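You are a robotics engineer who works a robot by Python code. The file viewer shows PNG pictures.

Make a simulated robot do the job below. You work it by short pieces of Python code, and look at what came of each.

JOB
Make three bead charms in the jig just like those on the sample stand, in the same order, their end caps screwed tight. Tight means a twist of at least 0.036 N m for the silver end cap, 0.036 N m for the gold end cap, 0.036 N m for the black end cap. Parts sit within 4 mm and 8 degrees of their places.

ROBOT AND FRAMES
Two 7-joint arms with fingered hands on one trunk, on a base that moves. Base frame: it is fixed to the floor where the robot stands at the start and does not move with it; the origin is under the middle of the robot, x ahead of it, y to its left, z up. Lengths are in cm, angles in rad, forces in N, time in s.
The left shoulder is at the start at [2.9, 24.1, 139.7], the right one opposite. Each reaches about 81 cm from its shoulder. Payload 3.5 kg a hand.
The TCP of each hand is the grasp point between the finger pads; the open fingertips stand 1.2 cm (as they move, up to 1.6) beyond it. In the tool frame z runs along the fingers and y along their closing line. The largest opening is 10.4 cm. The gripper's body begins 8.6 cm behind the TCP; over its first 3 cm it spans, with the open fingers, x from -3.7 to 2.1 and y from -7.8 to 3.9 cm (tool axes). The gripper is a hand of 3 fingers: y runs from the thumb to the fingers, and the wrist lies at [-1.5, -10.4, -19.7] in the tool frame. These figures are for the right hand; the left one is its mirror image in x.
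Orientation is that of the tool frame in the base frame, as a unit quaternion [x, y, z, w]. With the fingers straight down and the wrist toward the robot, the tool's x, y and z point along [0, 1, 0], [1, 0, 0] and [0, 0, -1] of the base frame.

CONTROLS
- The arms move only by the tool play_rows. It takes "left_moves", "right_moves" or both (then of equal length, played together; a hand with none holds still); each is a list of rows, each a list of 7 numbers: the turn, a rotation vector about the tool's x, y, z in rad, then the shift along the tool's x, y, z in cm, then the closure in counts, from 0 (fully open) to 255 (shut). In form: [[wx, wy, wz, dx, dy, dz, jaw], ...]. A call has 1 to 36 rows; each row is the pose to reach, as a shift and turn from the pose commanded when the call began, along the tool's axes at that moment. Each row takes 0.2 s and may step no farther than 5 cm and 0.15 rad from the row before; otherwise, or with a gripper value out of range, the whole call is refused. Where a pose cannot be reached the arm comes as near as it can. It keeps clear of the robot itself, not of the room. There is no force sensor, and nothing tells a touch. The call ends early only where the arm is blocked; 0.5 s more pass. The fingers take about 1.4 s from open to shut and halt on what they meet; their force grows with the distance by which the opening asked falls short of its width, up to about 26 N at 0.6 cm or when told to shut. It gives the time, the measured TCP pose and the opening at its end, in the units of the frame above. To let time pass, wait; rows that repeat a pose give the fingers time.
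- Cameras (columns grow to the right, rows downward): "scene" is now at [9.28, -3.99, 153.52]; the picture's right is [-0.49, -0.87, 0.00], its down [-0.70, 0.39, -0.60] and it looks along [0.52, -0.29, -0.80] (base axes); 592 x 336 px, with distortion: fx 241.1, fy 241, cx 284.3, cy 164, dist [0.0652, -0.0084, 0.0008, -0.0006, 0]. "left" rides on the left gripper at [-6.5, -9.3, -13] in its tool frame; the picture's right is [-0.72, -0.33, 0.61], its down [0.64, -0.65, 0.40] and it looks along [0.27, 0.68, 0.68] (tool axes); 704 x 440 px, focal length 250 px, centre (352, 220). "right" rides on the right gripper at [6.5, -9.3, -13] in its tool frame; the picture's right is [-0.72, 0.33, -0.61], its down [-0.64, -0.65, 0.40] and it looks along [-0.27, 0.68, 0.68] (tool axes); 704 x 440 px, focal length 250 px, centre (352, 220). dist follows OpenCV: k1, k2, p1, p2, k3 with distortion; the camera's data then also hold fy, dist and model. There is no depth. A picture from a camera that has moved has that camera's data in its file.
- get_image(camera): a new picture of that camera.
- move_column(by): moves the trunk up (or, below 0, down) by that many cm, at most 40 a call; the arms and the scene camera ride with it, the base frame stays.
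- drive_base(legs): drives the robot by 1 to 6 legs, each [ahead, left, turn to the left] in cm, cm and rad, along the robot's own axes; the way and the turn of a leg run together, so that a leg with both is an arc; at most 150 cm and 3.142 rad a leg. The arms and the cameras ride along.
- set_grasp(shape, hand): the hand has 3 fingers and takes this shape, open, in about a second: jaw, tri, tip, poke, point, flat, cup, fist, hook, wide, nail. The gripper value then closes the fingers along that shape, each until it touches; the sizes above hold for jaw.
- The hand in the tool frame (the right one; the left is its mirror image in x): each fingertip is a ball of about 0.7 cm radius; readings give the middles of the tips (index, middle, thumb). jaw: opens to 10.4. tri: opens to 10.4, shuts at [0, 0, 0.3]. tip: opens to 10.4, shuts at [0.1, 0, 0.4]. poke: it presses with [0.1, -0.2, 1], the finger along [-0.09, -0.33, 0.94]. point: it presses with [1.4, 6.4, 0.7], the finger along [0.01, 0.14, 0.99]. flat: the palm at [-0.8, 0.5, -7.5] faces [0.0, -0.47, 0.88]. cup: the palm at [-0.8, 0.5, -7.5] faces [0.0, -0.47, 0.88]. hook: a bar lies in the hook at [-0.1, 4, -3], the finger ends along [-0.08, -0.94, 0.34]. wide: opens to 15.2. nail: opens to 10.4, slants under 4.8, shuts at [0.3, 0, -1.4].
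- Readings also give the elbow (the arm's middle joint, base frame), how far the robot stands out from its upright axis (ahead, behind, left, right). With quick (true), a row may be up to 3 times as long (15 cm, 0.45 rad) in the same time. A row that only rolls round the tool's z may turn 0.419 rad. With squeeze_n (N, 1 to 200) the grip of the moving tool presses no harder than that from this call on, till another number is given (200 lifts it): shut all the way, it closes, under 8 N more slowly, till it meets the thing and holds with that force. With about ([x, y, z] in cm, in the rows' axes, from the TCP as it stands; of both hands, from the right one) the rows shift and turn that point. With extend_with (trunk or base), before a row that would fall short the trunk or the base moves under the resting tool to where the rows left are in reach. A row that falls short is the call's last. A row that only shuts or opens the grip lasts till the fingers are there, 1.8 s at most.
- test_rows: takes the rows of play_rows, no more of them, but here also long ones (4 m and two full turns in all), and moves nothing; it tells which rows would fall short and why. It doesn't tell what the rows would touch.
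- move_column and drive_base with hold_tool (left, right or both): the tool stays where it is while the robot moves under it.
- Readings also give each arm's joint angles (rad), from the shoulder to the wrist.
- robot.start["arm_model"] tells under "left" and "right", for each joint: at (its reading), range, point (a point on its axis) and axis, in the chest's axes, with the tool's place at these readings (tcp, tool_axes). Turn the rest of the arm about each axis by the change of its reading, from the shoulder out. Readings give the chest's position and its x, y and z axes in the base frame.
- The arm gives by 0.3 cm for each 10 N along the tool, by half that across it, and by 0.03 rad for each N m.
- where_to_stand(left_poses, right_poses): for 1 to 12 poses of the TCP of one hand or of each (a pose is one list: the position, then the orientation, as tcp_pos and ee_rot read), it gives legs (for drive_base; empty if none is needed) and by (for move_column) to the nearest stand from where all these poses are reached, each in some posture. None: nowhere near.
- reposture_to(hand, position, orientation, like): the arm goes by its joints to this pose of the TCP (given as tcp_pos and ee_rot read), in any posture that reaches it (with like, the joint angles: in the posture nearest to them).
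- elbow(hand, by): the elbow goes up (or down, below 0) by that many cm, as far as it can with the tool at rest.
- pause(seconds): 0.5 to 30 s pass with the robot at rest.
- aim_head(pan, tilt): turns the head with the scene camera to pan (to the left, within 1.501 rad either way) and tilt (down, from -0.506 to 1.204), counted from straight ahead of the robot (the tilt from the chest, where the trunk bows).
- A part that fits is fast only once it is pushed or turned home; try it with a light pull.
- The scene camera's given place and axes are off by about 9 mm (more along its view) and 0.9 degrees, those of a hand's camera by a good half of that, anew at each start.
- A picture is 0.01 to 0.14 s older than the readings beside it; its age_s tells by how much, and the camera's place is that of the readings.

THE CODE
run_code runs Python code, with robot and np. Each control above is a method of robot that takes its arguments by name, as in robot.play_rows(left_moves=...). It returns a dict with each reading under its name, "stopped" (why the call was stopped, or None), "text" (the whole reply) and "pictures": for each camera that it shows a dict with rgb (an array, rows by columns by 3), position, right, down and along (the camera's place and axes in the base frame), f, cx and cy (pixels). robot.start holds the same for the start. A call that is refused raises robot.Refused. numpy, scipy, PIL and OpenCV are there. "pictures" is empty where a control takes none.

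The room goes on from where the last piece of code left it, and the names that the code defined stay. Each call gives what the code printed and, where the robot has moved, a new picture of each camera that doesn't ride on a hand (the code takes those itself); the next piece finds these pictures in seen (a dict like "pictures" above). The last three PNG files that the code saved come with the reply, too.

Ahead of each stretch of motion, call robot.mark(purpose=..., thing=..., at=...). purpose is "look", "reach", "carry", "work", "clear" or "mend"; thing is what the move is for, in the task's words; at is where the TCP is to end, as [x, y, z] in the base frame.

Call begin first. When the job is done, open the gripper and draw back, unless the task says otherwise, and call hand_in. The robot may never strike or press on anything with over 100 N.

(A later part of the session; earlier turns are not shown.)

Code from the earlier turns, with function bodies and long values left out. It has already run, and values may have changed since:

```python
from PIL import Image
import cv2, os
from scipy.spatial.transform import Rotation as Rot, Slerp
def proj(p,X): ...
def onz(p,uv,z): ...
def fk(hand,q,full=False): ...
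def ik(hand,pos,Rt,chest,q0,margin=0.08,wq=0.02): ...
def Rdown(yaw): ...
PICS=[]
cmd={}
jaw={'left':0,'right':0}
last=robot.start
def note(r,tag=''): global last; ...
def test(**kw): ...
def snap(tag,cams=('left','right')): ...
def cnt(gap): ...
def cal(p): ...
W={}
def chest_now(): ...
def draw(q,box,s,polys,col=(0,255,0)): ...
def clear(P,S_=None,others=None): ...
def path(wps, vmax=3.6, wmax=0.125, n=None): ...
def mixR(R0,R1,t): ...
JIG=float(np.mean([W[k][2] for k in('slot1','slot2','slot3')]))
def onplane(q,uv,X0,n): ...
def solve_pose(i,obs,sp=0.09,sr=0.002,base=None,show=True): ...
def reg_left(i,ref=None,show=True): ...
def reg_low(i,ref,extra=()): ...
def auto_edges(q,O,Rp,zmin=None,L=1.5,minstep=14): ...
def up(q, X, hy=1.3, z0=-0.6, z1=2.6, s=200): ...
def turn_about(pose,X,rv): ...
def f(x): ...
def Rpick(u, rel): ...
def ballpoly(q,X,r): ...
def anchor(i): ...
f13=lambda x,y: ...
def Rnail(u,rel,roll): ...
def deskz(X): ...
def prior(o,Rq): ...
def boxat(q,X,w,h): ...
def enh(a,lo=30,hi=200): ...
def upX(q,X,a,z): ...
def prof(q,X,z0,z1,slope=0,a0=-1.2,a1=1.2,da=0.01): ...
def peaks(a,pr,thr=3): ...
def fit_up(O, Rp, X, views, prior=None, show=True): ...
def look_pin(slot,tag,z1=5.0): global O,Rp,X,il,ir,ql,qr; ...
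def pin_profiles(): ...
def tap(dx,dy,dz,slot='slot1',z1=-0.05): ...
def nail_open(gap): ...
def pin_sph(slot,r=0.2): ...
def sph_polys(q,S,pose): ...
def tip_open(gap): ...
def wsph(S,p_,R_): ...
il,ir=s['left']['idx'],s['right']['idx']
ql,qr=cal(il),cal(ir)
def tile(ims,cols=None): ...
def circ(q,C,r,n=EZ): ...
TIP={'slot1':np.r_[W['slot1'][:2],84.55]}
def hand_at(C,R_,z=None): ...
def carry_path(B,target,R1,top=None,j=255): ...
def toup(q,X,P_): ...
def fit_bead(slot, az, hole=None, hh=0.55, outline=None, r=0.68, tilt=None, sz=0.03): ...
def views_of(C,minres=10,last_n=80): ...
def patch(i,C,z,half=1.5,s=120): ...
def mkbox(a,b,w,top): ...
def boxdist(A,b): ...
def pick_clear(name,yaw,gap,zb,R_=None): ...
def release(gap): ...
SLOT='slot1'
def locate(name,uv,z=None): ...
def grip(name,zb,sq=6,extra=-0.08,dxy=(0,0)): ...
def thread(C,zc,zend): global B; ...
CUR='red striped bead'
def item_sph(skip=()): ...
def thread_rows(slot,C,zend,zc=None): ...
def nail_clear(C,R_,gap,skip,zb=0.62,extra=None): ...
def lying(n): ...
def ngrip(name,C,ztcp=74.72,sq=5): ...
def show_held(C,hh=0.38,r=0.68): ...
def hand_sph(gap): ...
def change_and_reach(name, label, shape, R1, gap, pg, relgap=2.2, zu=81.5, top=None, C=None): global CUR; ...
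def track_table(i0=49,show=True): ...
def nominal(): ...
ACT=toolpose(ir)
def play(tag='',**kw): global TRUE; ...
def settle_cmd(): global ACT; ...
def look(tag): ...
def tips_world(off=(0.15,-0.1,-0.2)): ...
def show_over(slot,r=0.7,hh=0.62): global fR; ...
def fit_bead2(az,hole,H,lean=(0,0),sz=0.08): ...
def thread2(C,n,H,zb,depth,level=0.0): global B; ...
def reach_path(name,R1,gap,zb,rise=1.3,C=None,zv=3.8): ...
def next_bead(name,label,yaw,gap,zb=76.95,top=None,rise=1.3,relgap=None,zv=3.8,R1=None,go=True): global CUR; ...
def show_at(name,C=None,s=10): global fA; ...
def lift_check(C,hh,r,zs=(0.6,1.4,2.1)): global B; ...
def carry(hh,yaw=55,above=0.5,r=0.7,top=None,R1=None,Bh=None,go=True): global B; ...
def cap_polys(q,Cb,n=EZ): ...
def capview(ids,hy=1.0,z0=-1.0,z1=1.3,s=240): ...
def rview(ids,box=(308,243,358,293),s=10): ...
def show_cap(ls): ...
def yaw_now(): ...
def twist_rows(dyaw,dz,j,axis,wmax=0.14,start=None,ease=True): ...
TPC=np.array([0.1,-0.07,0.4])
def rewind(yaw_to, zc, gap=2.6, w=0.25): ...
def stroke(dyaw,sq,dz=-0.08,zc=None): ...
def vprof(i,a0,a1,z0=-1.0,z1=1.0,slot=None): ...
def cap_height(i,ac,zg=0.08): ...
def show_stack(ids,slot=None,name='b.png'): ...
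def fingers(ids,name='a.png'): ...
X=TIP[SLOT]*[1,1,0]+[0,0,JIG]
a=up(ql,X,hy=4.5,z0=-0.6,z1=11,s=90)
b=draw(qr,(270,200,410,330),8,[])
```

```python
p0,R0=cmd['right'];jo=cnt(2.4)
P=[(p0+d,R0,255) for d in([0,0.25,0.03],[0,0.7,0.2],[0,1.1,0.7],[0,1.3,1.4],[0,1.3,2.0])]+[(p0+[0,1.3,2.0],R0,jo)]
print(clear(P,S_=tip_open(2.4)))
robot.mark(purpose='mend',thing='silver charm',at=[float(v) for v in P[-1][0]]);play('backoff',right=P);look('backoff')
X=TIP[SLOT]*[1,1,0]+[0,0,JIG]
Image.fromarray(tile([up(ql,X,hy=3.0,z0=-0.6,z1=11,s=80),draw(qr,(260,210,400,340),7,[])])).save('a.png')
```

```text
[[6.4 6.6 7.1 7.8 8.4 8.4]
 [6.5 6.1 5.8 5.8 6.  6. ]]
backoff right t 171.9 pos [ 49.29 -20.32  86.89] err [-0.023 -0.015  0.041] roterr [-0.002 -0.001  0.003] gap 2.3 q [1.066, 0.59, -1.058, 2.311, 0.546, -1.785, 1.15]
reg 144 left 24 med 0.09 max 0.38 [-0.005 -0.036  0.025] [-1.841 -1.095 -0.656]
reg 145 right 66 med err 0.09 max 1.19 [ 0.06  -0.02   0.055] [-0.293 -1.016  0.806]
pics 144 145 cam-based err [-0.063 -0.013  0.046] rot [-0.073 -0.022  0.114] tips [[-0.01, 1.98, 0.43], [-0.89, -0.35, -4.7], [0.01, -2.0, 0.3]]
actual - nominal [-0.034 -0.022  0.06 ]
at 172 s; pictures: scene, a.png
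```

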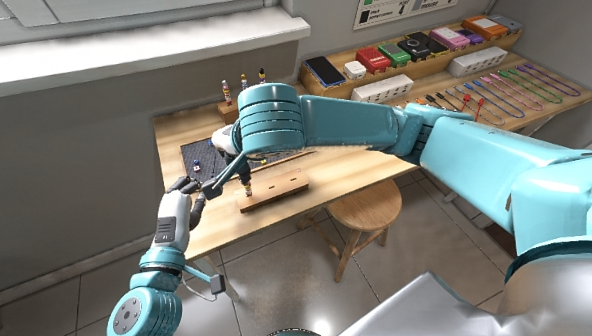

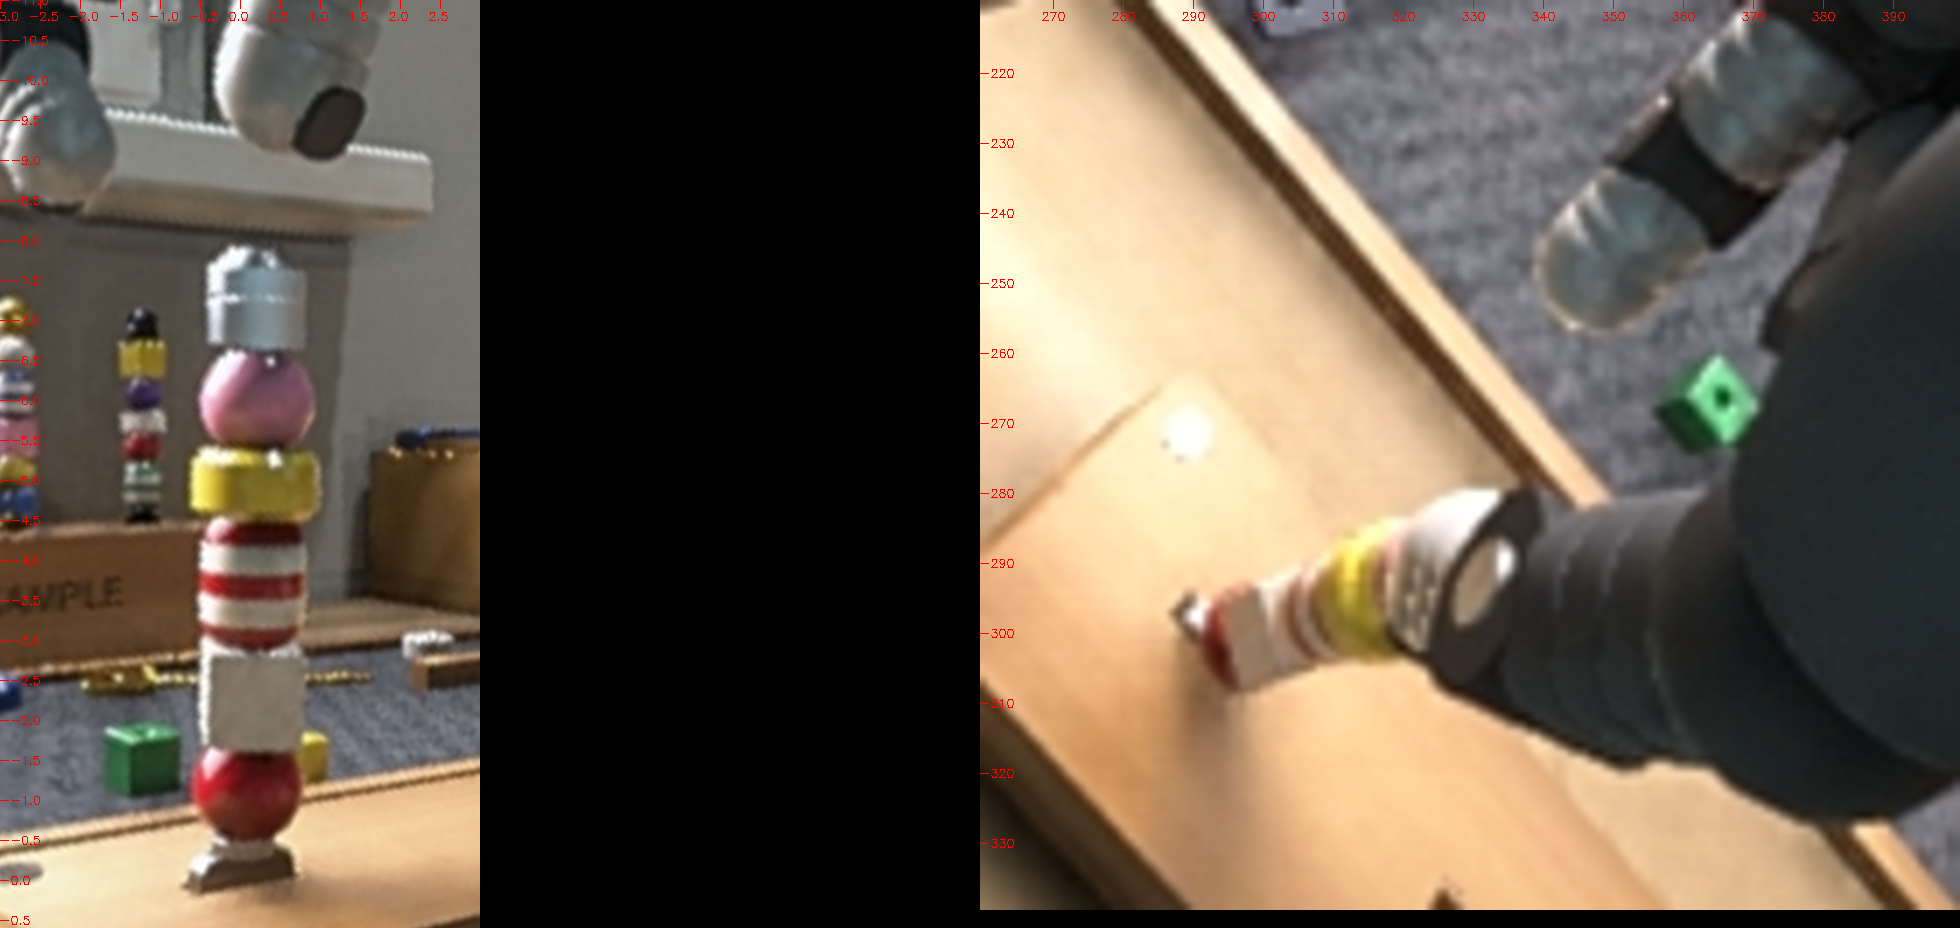

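```python
def Rside(az,pitch=15):  # tool z toward azimuth az, pitched down; tool x up
    return Rdown(az-90)@Rot.from_euler('y',90-pitch,degrees=True).as_matrix()
print(Rside(90,15).round(2))
q0=np.array(last['right_joint angles']);ch=chest_now()
def charm_sph(k): return np.vstack([pin_sph(k,0.78)[:-1],[np.r_[W[k][:2],84.6,0.65]]])
for slot in('slot1','slot2','slot3'):
  for pitch in(15,):
    qq=q0
    for az in range(140,9,-15):
        R_=Rside(az,pitch);p_=np.r_[W[slot][:2],84.45]-R_@TPC;qq,e_=ik('right',p_,R_,ch,qq);nb={'slot2':'slot1','slot3':'slot2'}.get(slot)
        print(slot,pitch,az,qq.round(2),round(e_,2),clear([(p_,R_,0)],S_=tip_open(2.0),others=None if nb is None else charm_sph(nb)).ravel())
```

```text
[[ 0.    1.    0.  ]
 [ 0.26  0.    0.97]
 [ 0.97  0.   -0.26]]
slot1 15 140 [ 0.73  0.42 -0.38  1.19  1.91 -1.62 -0.14] 0.0 [6.3 5.7]
slot1 15 125 [ 0.51  0.48 -0.26  1.48  1.87 -1.37 -0.  ] 0.0 [6.2 6.4]
slot1 15 110 [ 0.29  0.5  -0.14  1.73  1.76 -1.11  0.13] 0.0 [6.1 6.7]
slot1 15 95 [ 0.08  0.45 -0.06  1.95  1.56 -0.88  0.3 ] 0.0 [6.1 7.1]
slot1 15 80 [-0.09  0.29  0.01  2.13  1.22 -0.74  0.49] 0.0 [5.8 7.6]
slot1 15 65 [-0.22  0.    0.04  2.25  0.86 -0.68  0.58] 0.0 [5.8 8. ]
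slot1 15 50 [-0.35 -0.31  0.01  2.3   0.6  -0.56  0.54] 0.0 [5.8 7.6]
slot1 15 35 [-0.43 -0.32 -0.21  2.28 -0.37 -0.31  1.39] 0.0 [5.8 7.2]
slot1 15 20 [-0.41 -0.32 -0.41  2.19 -1.44 -0.53  2.39] 0.0 [5.8 6.1]
slot2 15 140 [ 0.76  0.56 -0.45  1.14  2.05 -1.66 -0.22] 0.0 [ 6.3 11.   2.7]
slot2 15 125 [ 0.52  0.65 -0.31  1.42  2.06 -1.37 -0.11] 0.0 [ 6.2 11.7  3.1]
slot2 15 110 [ 0.27  0.69 -0.17  1.67  2.   -1.08  0.  ] 0.0 [ 6.1 12.1  3.5]
slot2 15 95 [ 0.04  0.69 -0.07  1.89  1.88 -0.78  0.14] 0.0 [ 6.1 12.5  4. ]
slot2 15 80 [-0.15  0.61 -0.01  2.09  1.55 -0.53  0.4 ] 0.0 [ 5.8 12.9  4.2]
slot2 15 65 [-0.26  0.26  0.1   2.23  1.05 -0.57  0.64] 0.0 [ 5.8 13.   3.7]
slot2 15 50 [-0.34 -0.11  0.12  2.32  0.71 -0.56  0.66] 0.0 [ 5.8 12.6  3.3]
slot2 15 35 [-0.43 -0.32 -0.    2.34  0.22 -0.37  0.92] 0.0 [ 5.8 12.2  2.9]
slot2 15 20 [-0.45 -0.32 -0.23  2.29 -1.12 -0.4   2.15] 0.0 [ 5.8 10.6  2.4]
slot3 15 140 [ 0.78  0.65 -0.47  1.04  2.12 -1.75 -0.31] 0.0 [ 6.3 16.4  2.7]
slot3 15 125 [ 0.53  0.75 -0.31  1.32  2.17 -1.46 -0.2 ] 0.0 [ 6.2 17.1  3.1]
slot3 15 110 [ 0.25  0.8  -0.14  1.58  2.17 -1.16 -0.12] 0.0 [ 6.1 17.4  3.5]
slot3 15 95 [-0.01  0.79  0.01  1.81  2.1  -0.85 -0.02] 0.0 [ 6.1 17.8  4. ]
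slot3 15 80 [-0.23  0.75  0.09  2.01  1.94 -0.52  0.13] 0.0 [ 5.8 18.3  4.1]
slot3 15 65 [-0.33  0.48  0.18  2.18  1.36 -0.45  0.54] 0.0 [ 6.2 18.2  3.7]
slot3 15 50 [-0.36  0.06  0.24  2.3   0.91 -0.53  0.68] 0.0 [ 6.2 17.8  3.3]
slot3 15 35 [-0.4  -0.26  0.19  2.36  0.54 -0.45  0.77] 0.0 [ 6.1 17.4  2.9]
slot3 15 20 [-0.45 -0.32 -0.02  2.35 -0.59 -0.33  1.73] 0.0 [ 6.1 15.4  2.4]
at 172 s; pictures: none, as the robot has not moved
```

```python
f=fk('right',np.array([0.29,0.5,-0.14,1.73,1.76,-1.11,0.13]),True);print([np.round(v,1) for v in f] if not isinstance(f,dict) else f)
def side_path(Cc,az,gap=2.4,pitch=15):
    p0,R0=cmd['right'];R1=Rside(az,pitch);j=cnt(gap);c0=p0+R0@TPC;Cc=np.array(Cc,float);back=-R1[:,2]*[1,1,0]
    w=[(p0,R0,j)]+[(c-R_@TPC,R_,j) for c,R_ in((c0*0.6+(Cc+back*0.8+[0,0,2.4])*0.4,mixR(R0,R1,0.4)),(Cc+back*0.9+[0,0,1.7],mixR(R0,R1,0.88)),(Cc,R1))]
    return path(w,vmax=2.0,wmax=0.125)
CAP=np.array([49.16,-21.68,84.45]);P=side_path(CAP,118)
print(len(P),clear(P,S_=tip_open(2.4),others=np.array([np.r_[CAP[:2],z,r] for z,r in((84.7,0.6),(84.2,0.6),(83.3,0.7),(82.3,0.8),(81,0.7))])));test(right=P)
```

```text
[array([ 42.9, -12.2, -20.3]), array([[-0.3,  0.9, -0.3],
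       [ 0.2,  0.3,  0.9],
       [ 0.9,  0.2, -0.3]]), array([[  2. , -17.4,   0. ],
       [  2. , -24.1,   0. ],
       [  4.3, -28.4,  -7.6],
       [ 12.4, -38.2, -24.7],
       [ 21.7, -37.7, -23.9],
       [ 39. , -34. , -17.3],
       [ 40.9, -28.9, -18.1]]), array([[ 0. , -1. ,  0. ],
       [-1. ,  0. , -0.3],
       [ 0.3, -0.5, -0.8],
       [-0. , -0.9,  0.5],
       [ 0.9,  0.2,  0.3],
       [ 0.4, -0.3, -0.9],
       [ 0.3,  0.9, -0.1]])]
13 [[8.4 8.4 8.4 8.4 8.4 8.4 8.4 8.4 8.3 8.2 7.9 6.8 6.2]
 [6.1 6.2 6.4 6.5 6.6 6.8 7.  7.3 7.5 7.6 7.5 6.9 6.6]
 [1.5 1.4 1.4 1.3 1.3 1.3 1.3 1.3 1.3 1.3 1.1 0.6 0.5]]
every row is in reach
right fingertips at the last pose, as now bent (base frame): [[50.9, -20.9, 84.4], [51.3, -26.5, 84.9], [47.5, -22.8, 84.4]]
at 172 s; pictures: scene
```

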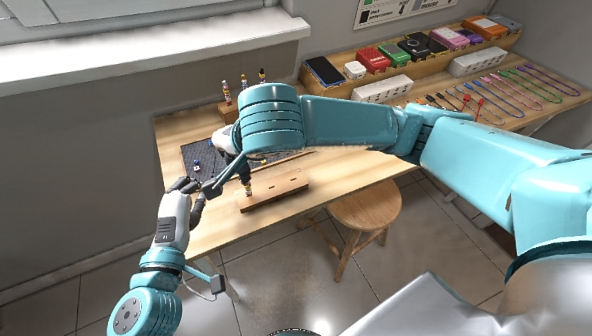

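```python
robot.mark(purpose='reach',thing='silver end cap',at=[float(v) for v in P[-1][0]]);play('side',right=P);look('side');print(last['right_elbow'])
tw=tips_world((0.07,-0.05,-0.17));print(tips_world((0,0,0))-CAP)
Cb=np.r_[CAP[:2],83.98]
Image.fromarray(tile([draw(qr,(295,225,375,305),10,cap_polys(qr,Cb)),up(ql,np.r_[TIP[SLOT][:2],84.55],hy=2.0,z0=-2,z1=2,s=200)])).save('a.png')
```

```text
side right t 174.9 pos [ 49.32 -22.12  84.5 ] err [-0.095 -0.109  0.043] roterr [ 0.006 -0.005 -0.002] gap 2.3 q [0.497, 0.726, -0.504, 1.604, 2.121, -1.007, -0.066]
reg 146 left 24 med 0.1 max 0.62 [-0.008 -0.041  0.024] [-1.833 -1.216 -0.288]
no features
pics 146 147 cam-based err [-0.131  0.001  0.033] rot [ 0.25  -0.451 -0.152] tips [[-0.01, 1.98, 0.43], [-0.89, -0.35, -4.7], [0.01, -2.0, 0.3]]
actual - nominal [-0.138 -0.004  0.045]
[22.83, -53.04, 90.83]
[[ 1.683  0.96  -0.063]
 [-1.78  -1.006 -0.046]]
at 175 s; pictures: scene, a.png
```

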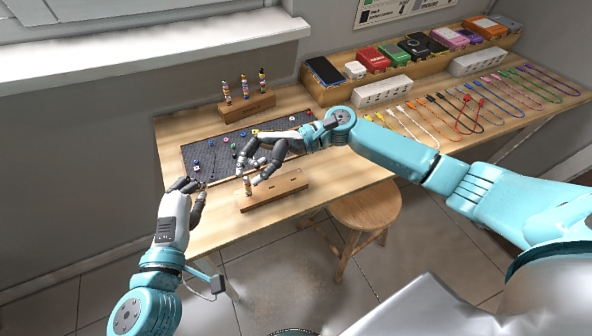

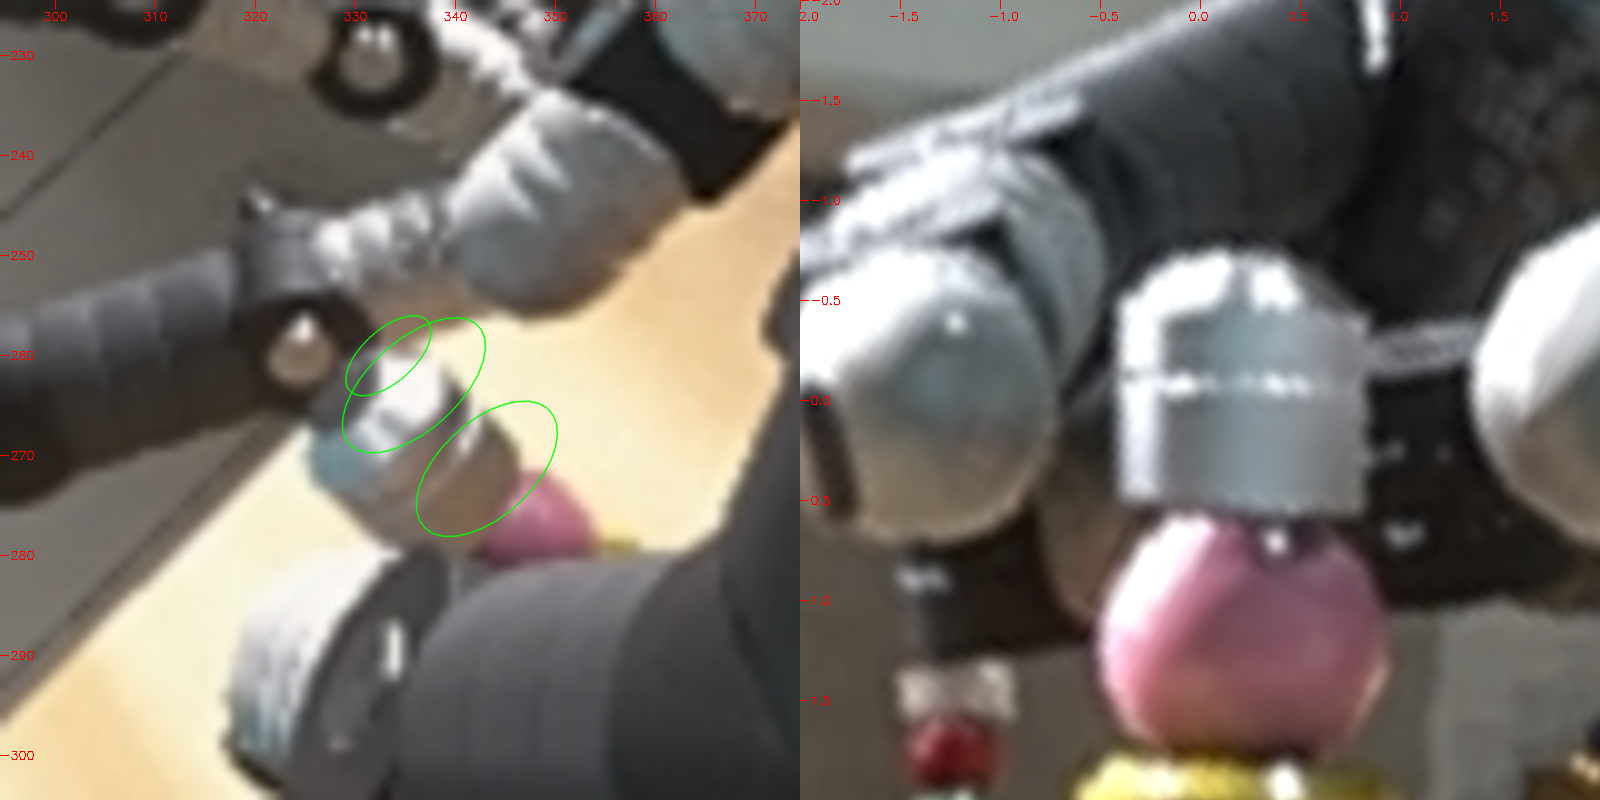

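```python
def cap_in_tool(uv,dz):
    # uv: pixel of the cap's middle in the right picture; dz: its height above the finger line (from the left picture)
    zf=(ACT[0]+ACT[1]@TPC)[2];Xc=onz(qr,uv,zf+dz);return Xc,ACT[1].T@(Xc-ACT[0])
uvp=proj(qr,CAP);print(uvp)
for dz in(-0.05,-0.13,-0.2): print(dz,cap_in_tool(uvp+[-3.7,2.5],dz),toup(ql,TIP[SLOT],cap_in_tool(uvp+[-3.7,2.5],dz)[0]))
print(toup(ql,TIP[SLOT],tips_world((0,0,0))),toup(ql,TIP[SLOT],tips_world((0.07,-0.05,-0.17))))
Image.fromarray(PICS[ir]['rgb']).resize((1408,880),Image.BICUBIC).save('r.png')
```

```text
[339.365 266.931]
-0.05 (array([ 48.885, -21.515,  84.433]), array([ 0.107, -0.122,  0.618])) [[ 0.203 -0.096]]
-0.13 (array([ 48.907, -21.39 ,  84.353]), array([ 0.055, -0.045,  0.736])) [[ 0.089 -0.172]]
-0.2 (array([ 48.927, -21.28 ,  84.283]), array([0.01 , 0.023, 0.839])) [[-0.011 -0.239]]
[[-1.56  -0.228]
 [ 2.136 -0.083]] [[-1.449 -0.131]
 [ 2.232  0.022]]
at 175 s; pictures: r.png
```

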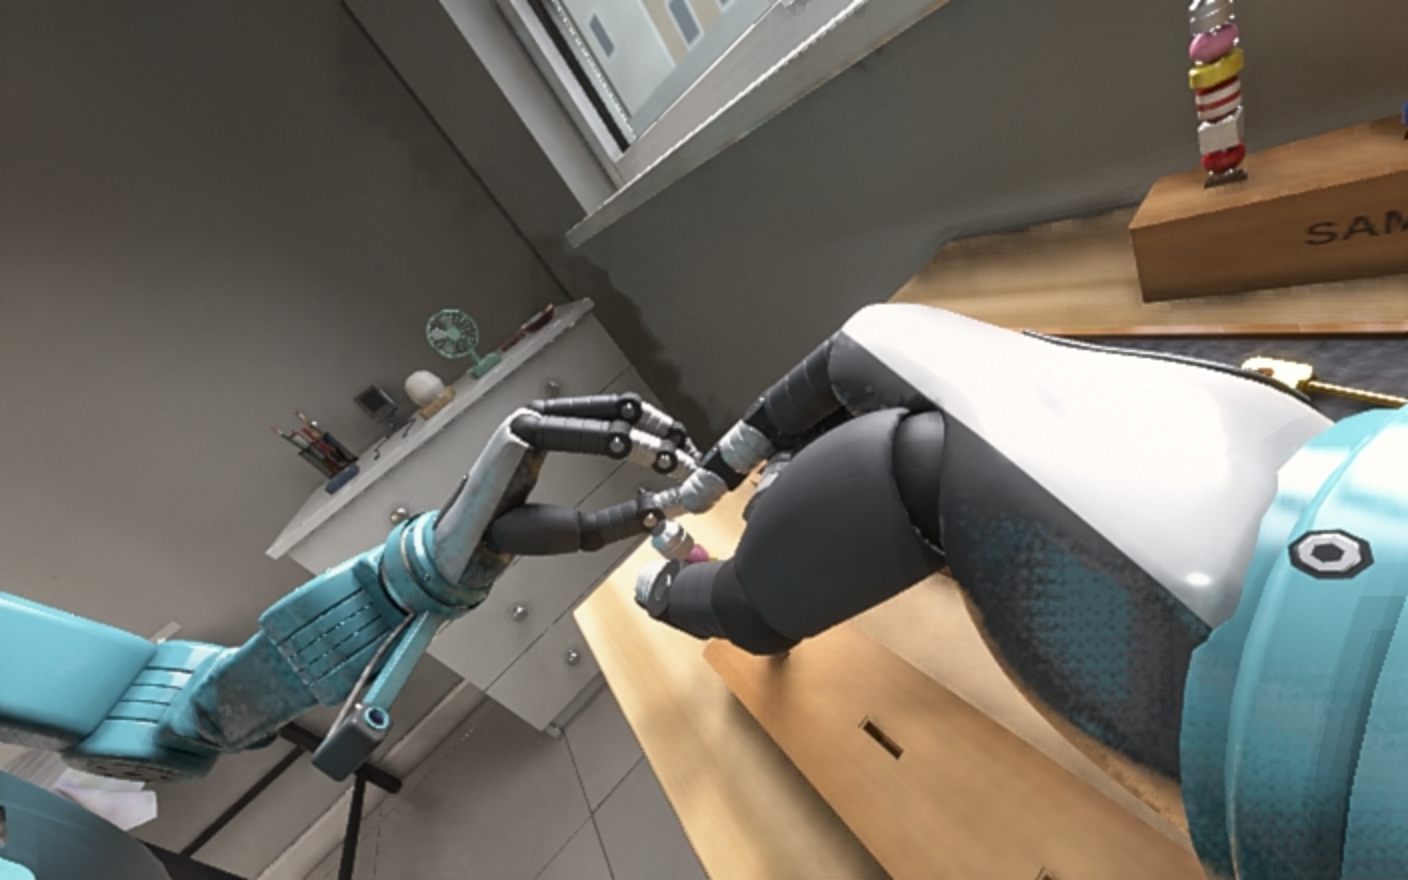

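```python
TPS=np.array([0.1,-0.07,0.35])
def look_side(tag):
    global ql,qr,il,ir
    s=snap(tag);il,ir=s['left']['idx'],s['right']['idx'];reg_left(il,show=False);ql,qr=cal(il),cal(ir);print(il,ir,last['right_fingertips'],last['right_finger_gap'])
def side_view(ids,name='a.png'):
    ims=[enh(draw(PICS[i],(305,220,385,305),7,[]),0,230) for i in ids]
    for a in ims:
        for x in range(0,560,70): cv2.line(a,(x,0),(x,595),(0,255,0),1)
        for y in range(0,595,70): cv2.line(a,(0,y),(560,y),(0,255,0),1)
    Image.fromarray(tile(ims+[up(cal(i-1),TIP[SLOT],hy=2.0,z0=-2.0,z1=1.6,s=140) for i in ids],len(ids))).save(name)
p0,R0=cmd['right'];d=R0@np.array([0,-0.04,0.27]);d[2]=-0.08;p1=p0+d;ip=ir
robot.mark(purpose='work',thing=CUR,at=[float(v) for v in p1]);play('sidegrip',right=[(p1,R0,cnt(1.9)),(p1,R0,255)],squeeze_n=12);look_side('sidegrip');side_view([ip,ir]);iref=ir
```

```text
sidegrip right t 176.6 pos [ 49.33 -22.05  84.4 ] err [ 0.092 -0.255  0.026] roterr [-0.001  0.004  0.   ] gap 0.62 q [0.51, 0.737, -0.534, 1.602, 2.136, -0.988, -0.077]
148 149 [[0.07, 0.69, 0.46], [-0.85, -0.31, -5.21], [-0.01, -1.08, 0.18]] 0.62
at 177 s; pictures: scene, a.png
```

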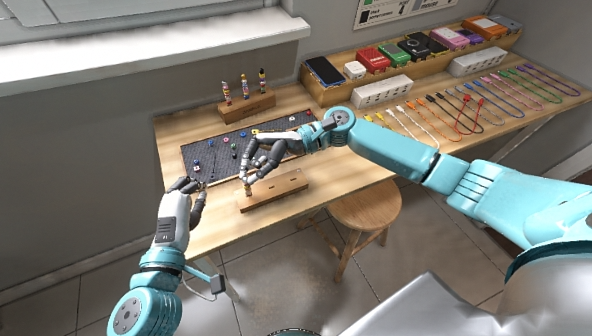

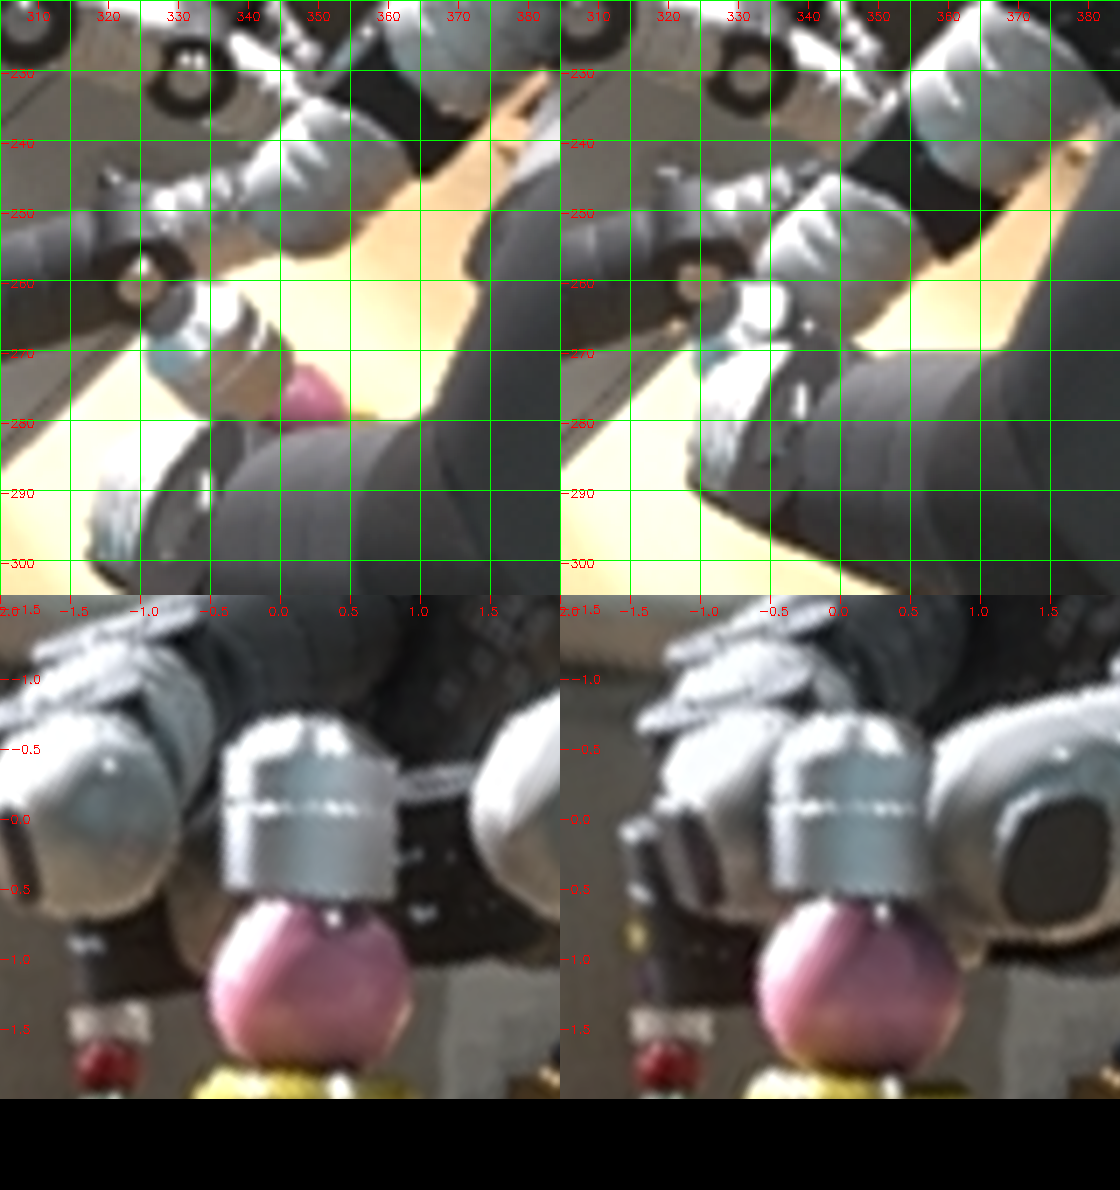

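```python
p0,R0=cmd['right'];d=R0[:,2]*[1,1,0];d=d/np.linalg.norm(d)*0.42+[0,0,-0.03];p1=p0+d;ip=ir
robot.mark(purpose='work',thing=CUR,at=[float(v) for v in p1]);play('sidegrip',right=[(p0,R0,cnt(1.7)),(p1,R0,cnt(1.7)),(p1,R0,cnt(1.7)),(p1,R0,255)],squeeze_n=12);look_side('sidegrip');side_view([ip,ir]);iref=ir
```

```text
sidegrip right t 179.6 pos [ 48.98 -21.48  84.46] err [-0.063 -0.057  0.116] roterr [-0.001  0.001 -0.   ] gap 0.78 q [0.503, 0.737, -0.538, 1.62, 2.129, -0.976, -0.07]
150 151 [[0.18, 0.47, 0.34], [-0.96, -0.33, -5.06], [0.02, -0.82, 0.21]] 0.78
at 180 s; pictures: scene, a.png
```

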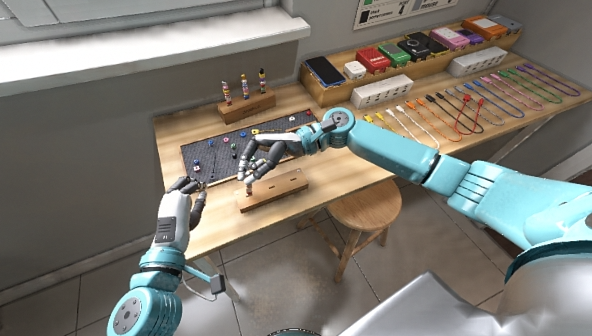

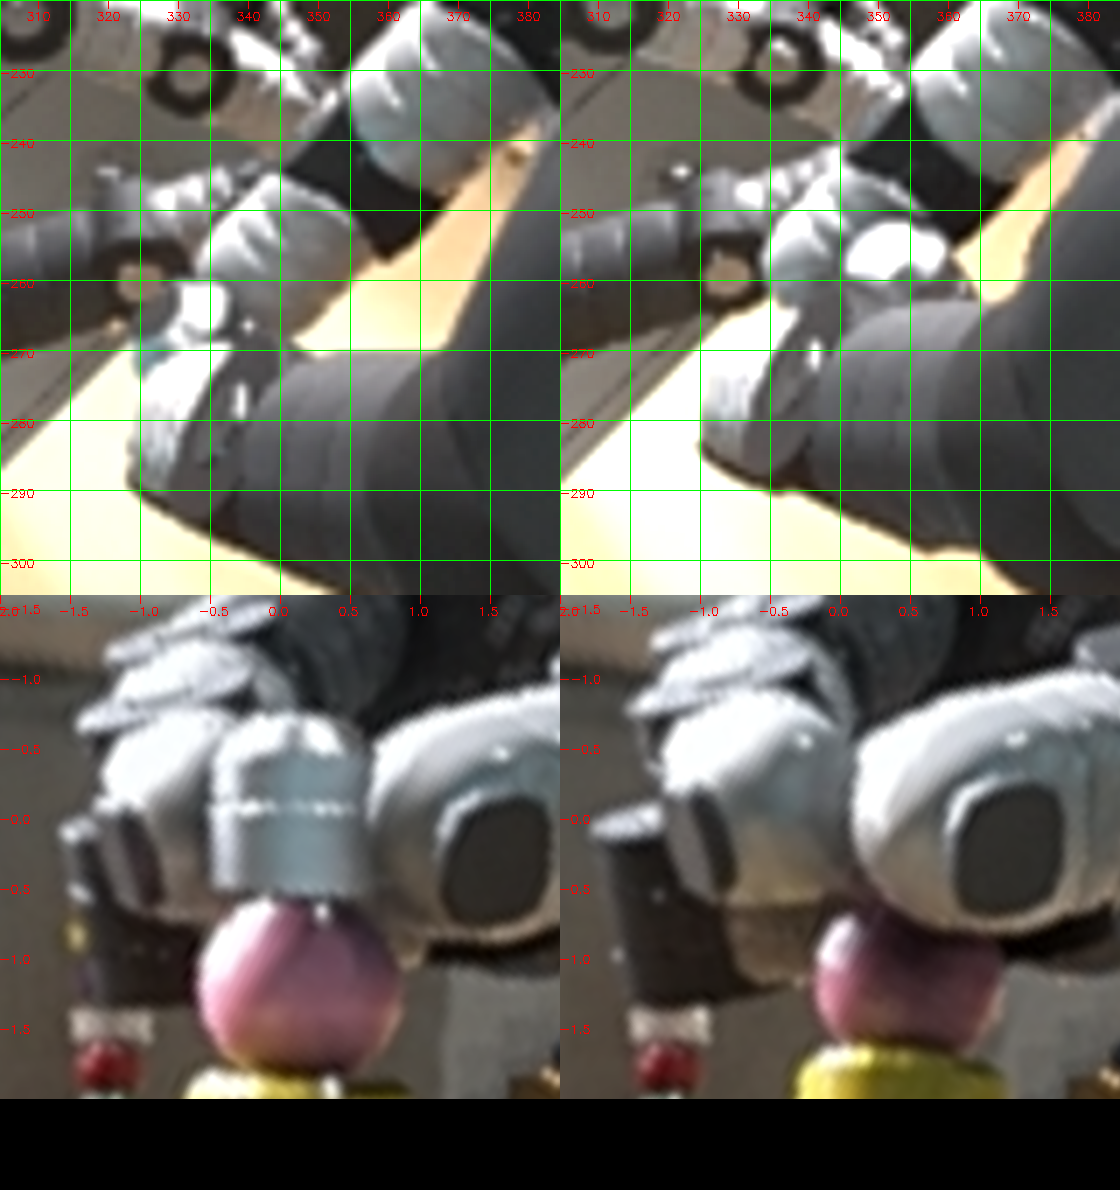

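```python
p0,R0=cmd['right'];j=cnt(2.6);R1=Rdown(125);c0=p0+R0@TPS;Cu=np.r_[TIP[SLOT][:2],87.6]
P=[(p0,R0,j)]+path([(p0,R0,j),(p0+[0,0,1.8],mixR(R0,R1,0.08),j),((c0+[0,0,3.0])-mixR(R0,R1,0.45)@TPS,mixR(R0,R1,0.45),j),(Cu-R1@TPS,R1,j)],vmax=2.0,wmax=0.13)
print(len(P),clear(P,S_=tip_open(2.6),others=np.array([np.r_[CAP[:2],z,r] for z,r in((84.7,0.6),(84.2,0.6),(83.3,0.7),(82.3,0.8),(81,0.7))])));test(right=P)
robot.mark(purpose='mend',thing='silver end cap',at=[float(v) for v in P[-1][0]]);play('up',right=P)
note(robot.set_grasp(shape='tri',hand='right'),'tri');jaw['right']=0;print(last['right_fingertips'])
look('tri');X=TIP[SLOT]*[1,1,0]+[0,0,JIG]
Image.fromarray(tile([up(ql,X,hy=3.0,z0=-0.6,z1=11,s=80),draw(qr,(260,180,400,310),7,cap_polys(qr,np.r_[TIP[SLOT][:2],83.98]))])).save('a.png')
```

```text
18 [[6.  6.8 7.9 8.2 8.4 8.5 8.6 8.7 8.7 8.7 8.8 8.9 9.  9.1 9.2 9.4 9.5 9.5]
 [6.1 6.2 6.3 6.3 6.3 6.3 6.2 6.2 6.2 6.2 6.2 6.3 6.3 6.3 6.3 6.3 6.4 6.4]
 [0.8 0.8 1.1 1.2 1.3 1.3 1.3 1.3 1.2 1.2 1.3 1.4 1.5 1.6 1.7 1.9 2.  2.1]]
every row is in reach
right fingertips at the last pose, as now bent (base frame): [[48.7, -20.8, 87.6], [50.2, -21.2, 92.7], [49.7, -22.1, 87.7]]
up right t 184.9 pos [ 49.24 -21.48  87.94] err [ 0.001 -0.089 -0.01 ] roterr [-0.004  0.007 -0.005] gap 2.37 q [1.154, 0.501, -0.822, 1.646, 1.669, -1.772, -1.152]
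[[0.82, 5.72, 0.25], [-1.06, 5.49, 0.41], [0.02, -5.83, 0.14]]
reg 152 left 21 med 0.11 max 0.53 [ 0.003 -0.035  0.033] [-1.894 -1.224 -0.496]
reg 153 right 59 med err 0.22 max 1.88 [ 0.009 -0.054 -0.015] [ 0.62  -0.747 -0.598]
pics 152 153 cam-based err [-0.12   0.063  0.124] rot [-0.402  0.434 -0.195] tips [[0.82, 5.72, 0.25], [-1.06, 5.49, 0.41], [0.02, -5.83, 0.14]]
actual - nominal [-0.147  0.062  0.133]
at 186 s; pictures: scene, a.png
```

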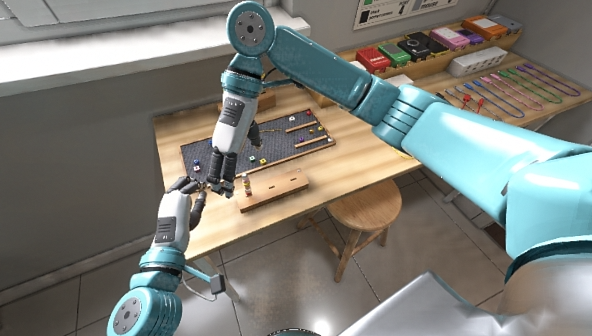

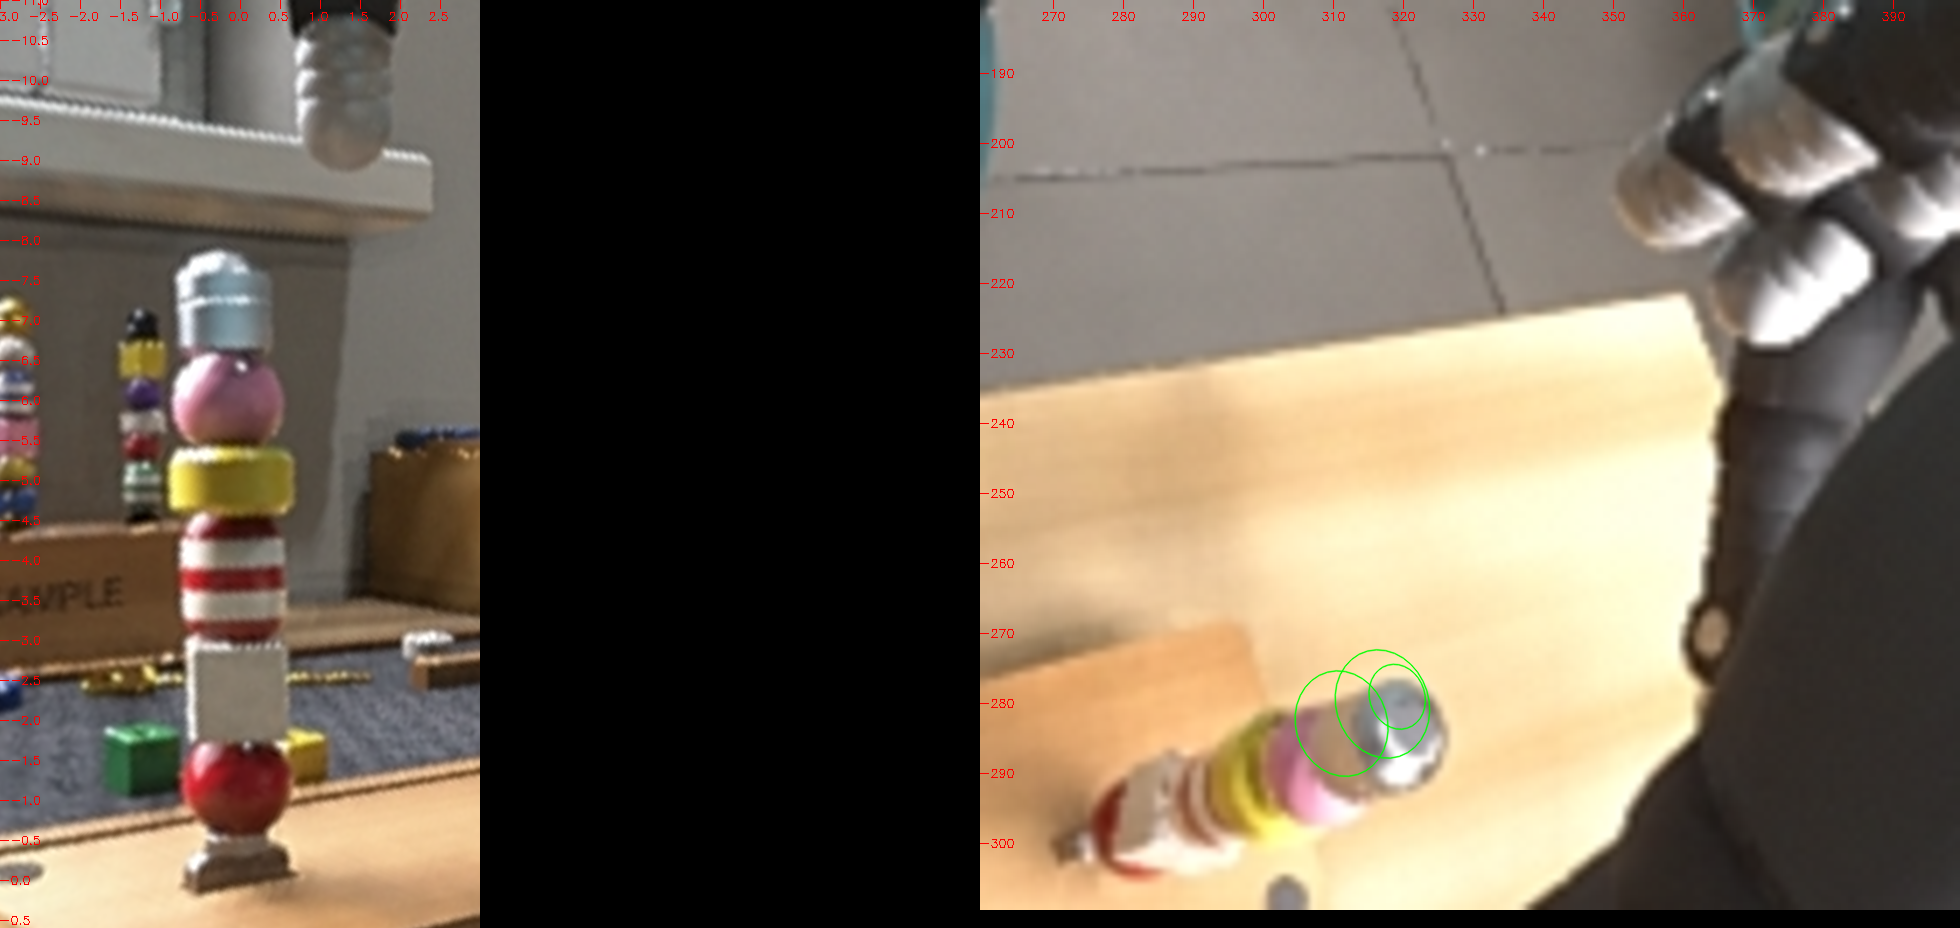

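```python
print({k:v for k,v in last.items() if k not in('pictures','text')})
print(len(PICS))
Image.fromarray(PICS[153]['rgb']).resize((1408,880),Image.BICUBIC).save('a.png')
Image.fromarray(PICS[152]['rgb']).resize((1408,880),Image.BICUBIC).save('b.png')
```

```text
{'stopped': None, 't': 185.8, 'left_tcp_pos': [52.95, -12.8, 80.72], 'left_ee_rot': [0.743, 0.492, 0.149, 0.429], 'left_finger_gap': 0.27, 'left_shape': 'jaw', 'left_fingertips': [[-0.63, 0.76, 0.35], [1.08, 0.86, 0.4], [-0.01, -0.88, 0.21]], 'left_joint angles': [0.208, 0.274, -0.799, 1.899, -1.026, -0.368, 1.403], 'left_elbow': [16.04, 20.24, 83.2], 'right_tcp_pos': [49.22, -21.45, 87.95], 'right_ee_rot': [-0.298, 0.954, -0.001, -0.005], 'right_finger_gap': 9.36, 'right_shape': 'tri', 'right_fingertips': [[0.82, 5.72, 0.25], [-1.06, 5.49, 0.41], [0.02, -5.83, 0.14]], 'right_joint angles': [1.155, 0.499, -0.822, 1.646, 1.669, -1.772, -1.15], 'right_elbow': [36.96, -46.53, 98.45], 'trunk travel left (down, up)': [-22.3, 53.1], 'robot x, y, heading': [4.39, -10.08, -0.005], 'stands out': [58.1, 24.0, 37.0, 44.3], 'chest position': [11.49, -9.91, 112.98], 'chest axes': [[0.9804, -0.0013, -0.197], [0.0013, 1.0, 0.0], [0.197, -0.0003, 0.9804]], 'head pan, tilt': [-0.511, 0.929]}
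154
at 186 s; pictures: a.png, b.png
```

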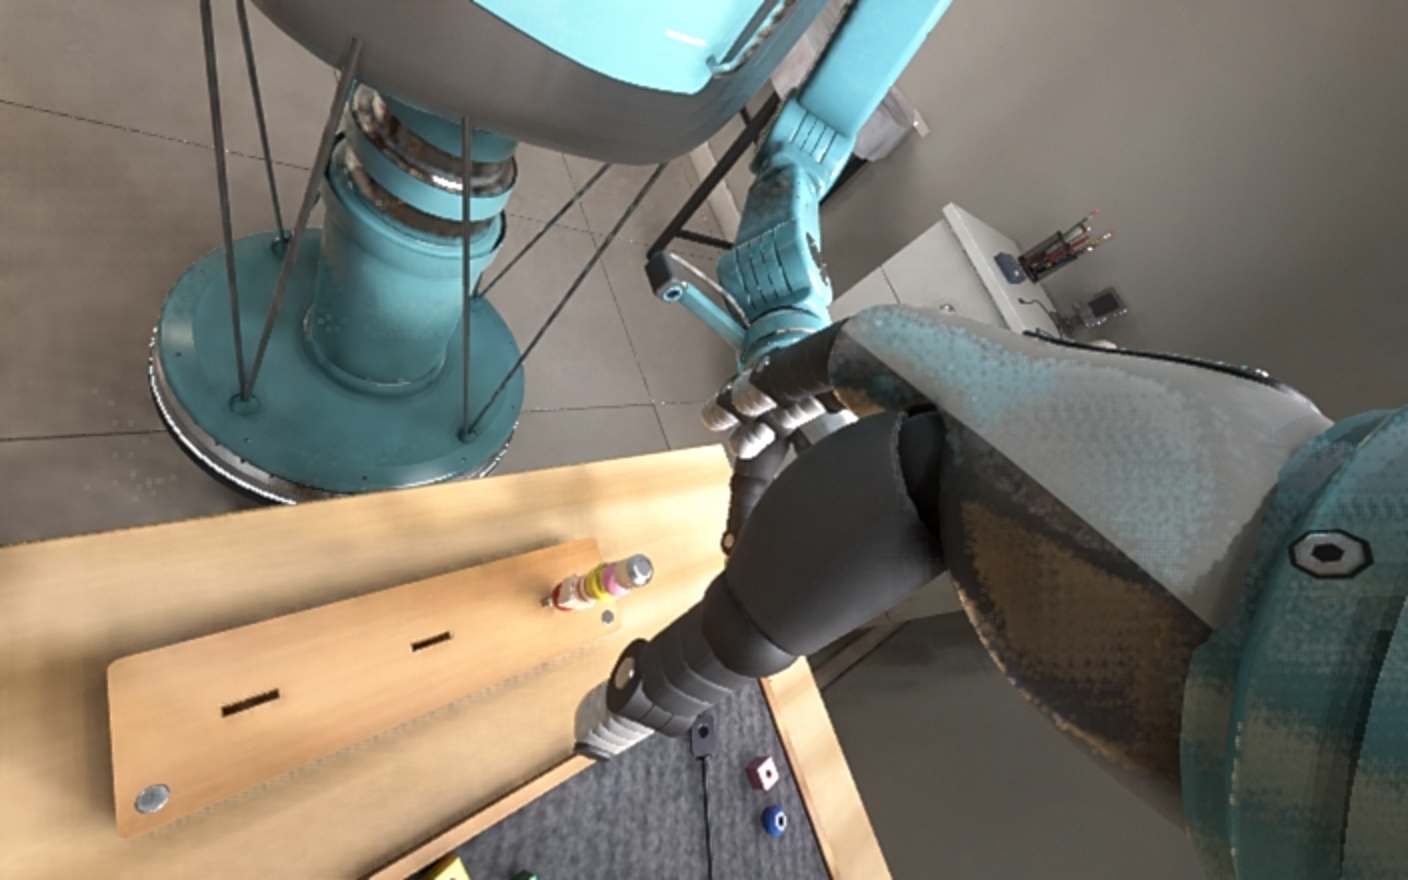

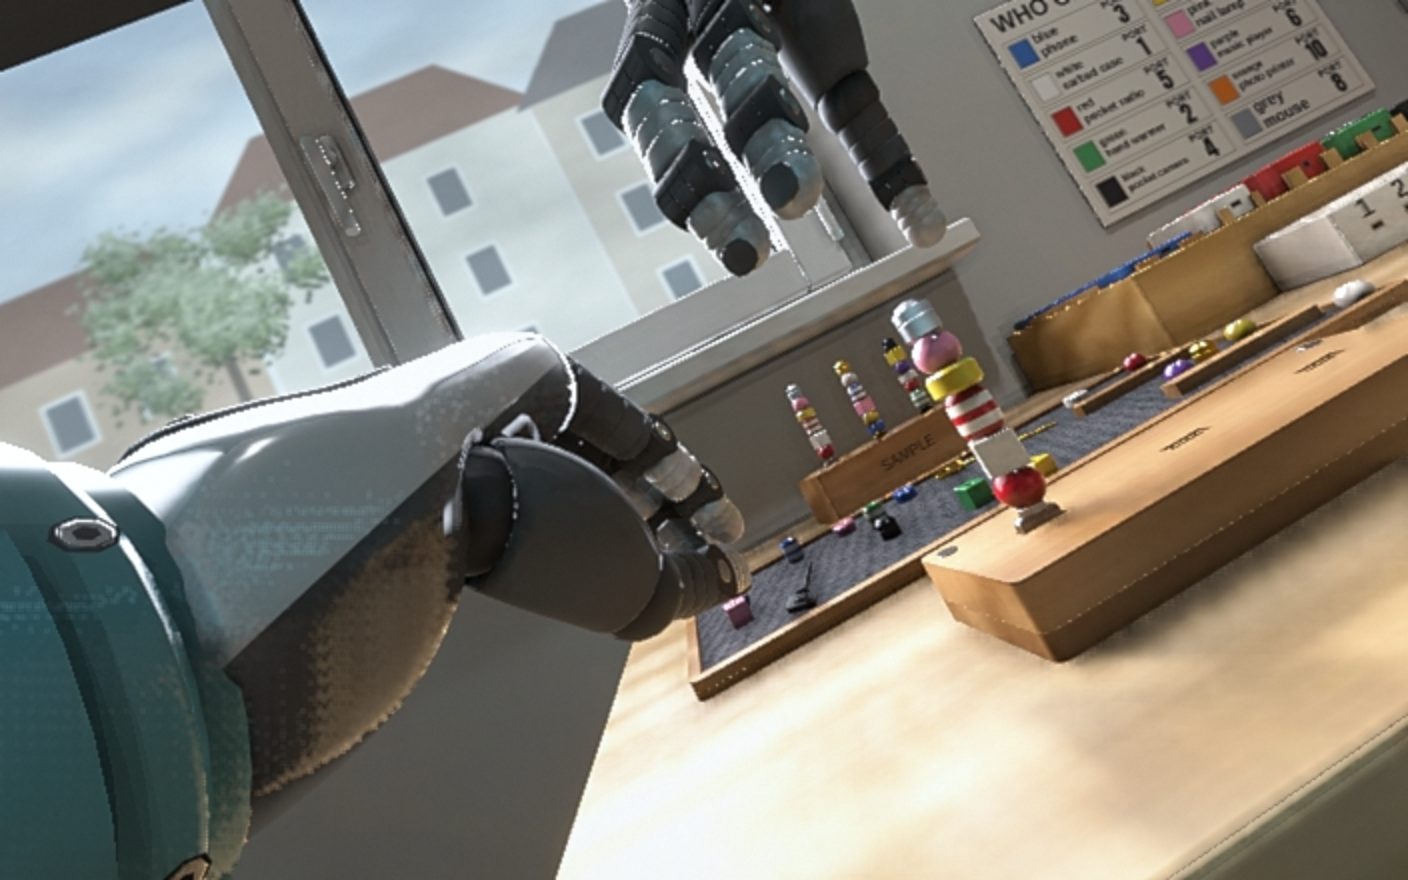

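```python
CUR='silver end cap';SLOT='slot1'
p0,R0=cmd['right'];R1=Rdown(125)
TT=np.array([0.02,-0.05,0.25])
pg=np.r_[TIP[SLOT][:2]+[0.08,0],84.52]-R1@TT
robot.mark(purpose='reach',thing=CUR,at=[float(v) for v in pg])
j=cnt(2.8)
P=[(p0+(pg-p0)*t,mixR(R0,R1,t),j) for t in(0.03,0.12,0.28,0.5,0.74,0.92,1.0)]
play('reach',right=P);look('tri at')
tw=np.array(last['right_fingertips'])@ACT[1].T+ACT[0];print(tw-TIP[SLOT])
show_cap([il]);fingers([ir],'b.png')
```

```text
reach right t 187.8 pos [ 49.36 -21.47  84.87] err [ 0.095 -0.016  0.1  ] roterr [ 0.005 -0.009  0.003] gap 2.7 q [1.11, 0.518, -0.86, 1.63, 1.634, -1.707, -1.23]
reg 154 left 23 med 0.08 max 0.42 [ 0.014 -0.034  0.042] [-1.574 -1.152 -0.697]
reg 155 right 64 med err 0.19 max 2.19 [-0.043 -0.101 -0.007] [-0.603 -4.038  0.955]
pics 154 155 cam-based err [-0.023  0.063  0.12 ] rot [ 0.077 -0.346  0.311] tips [[0.86, 2.1, 0.43], [-0.86, 2.01, 0.39], [-0.03, -2.09, 0.25]]
actual - nominal [-0.052  0.075  0.147]
[[-1.868  1.332 -0.1  ]
 [-0.413  2.253 -0.05 ]
 [ 1.279 -1.573  0.095]]
at 188 s; pictures: scene, a.png, b.png
```

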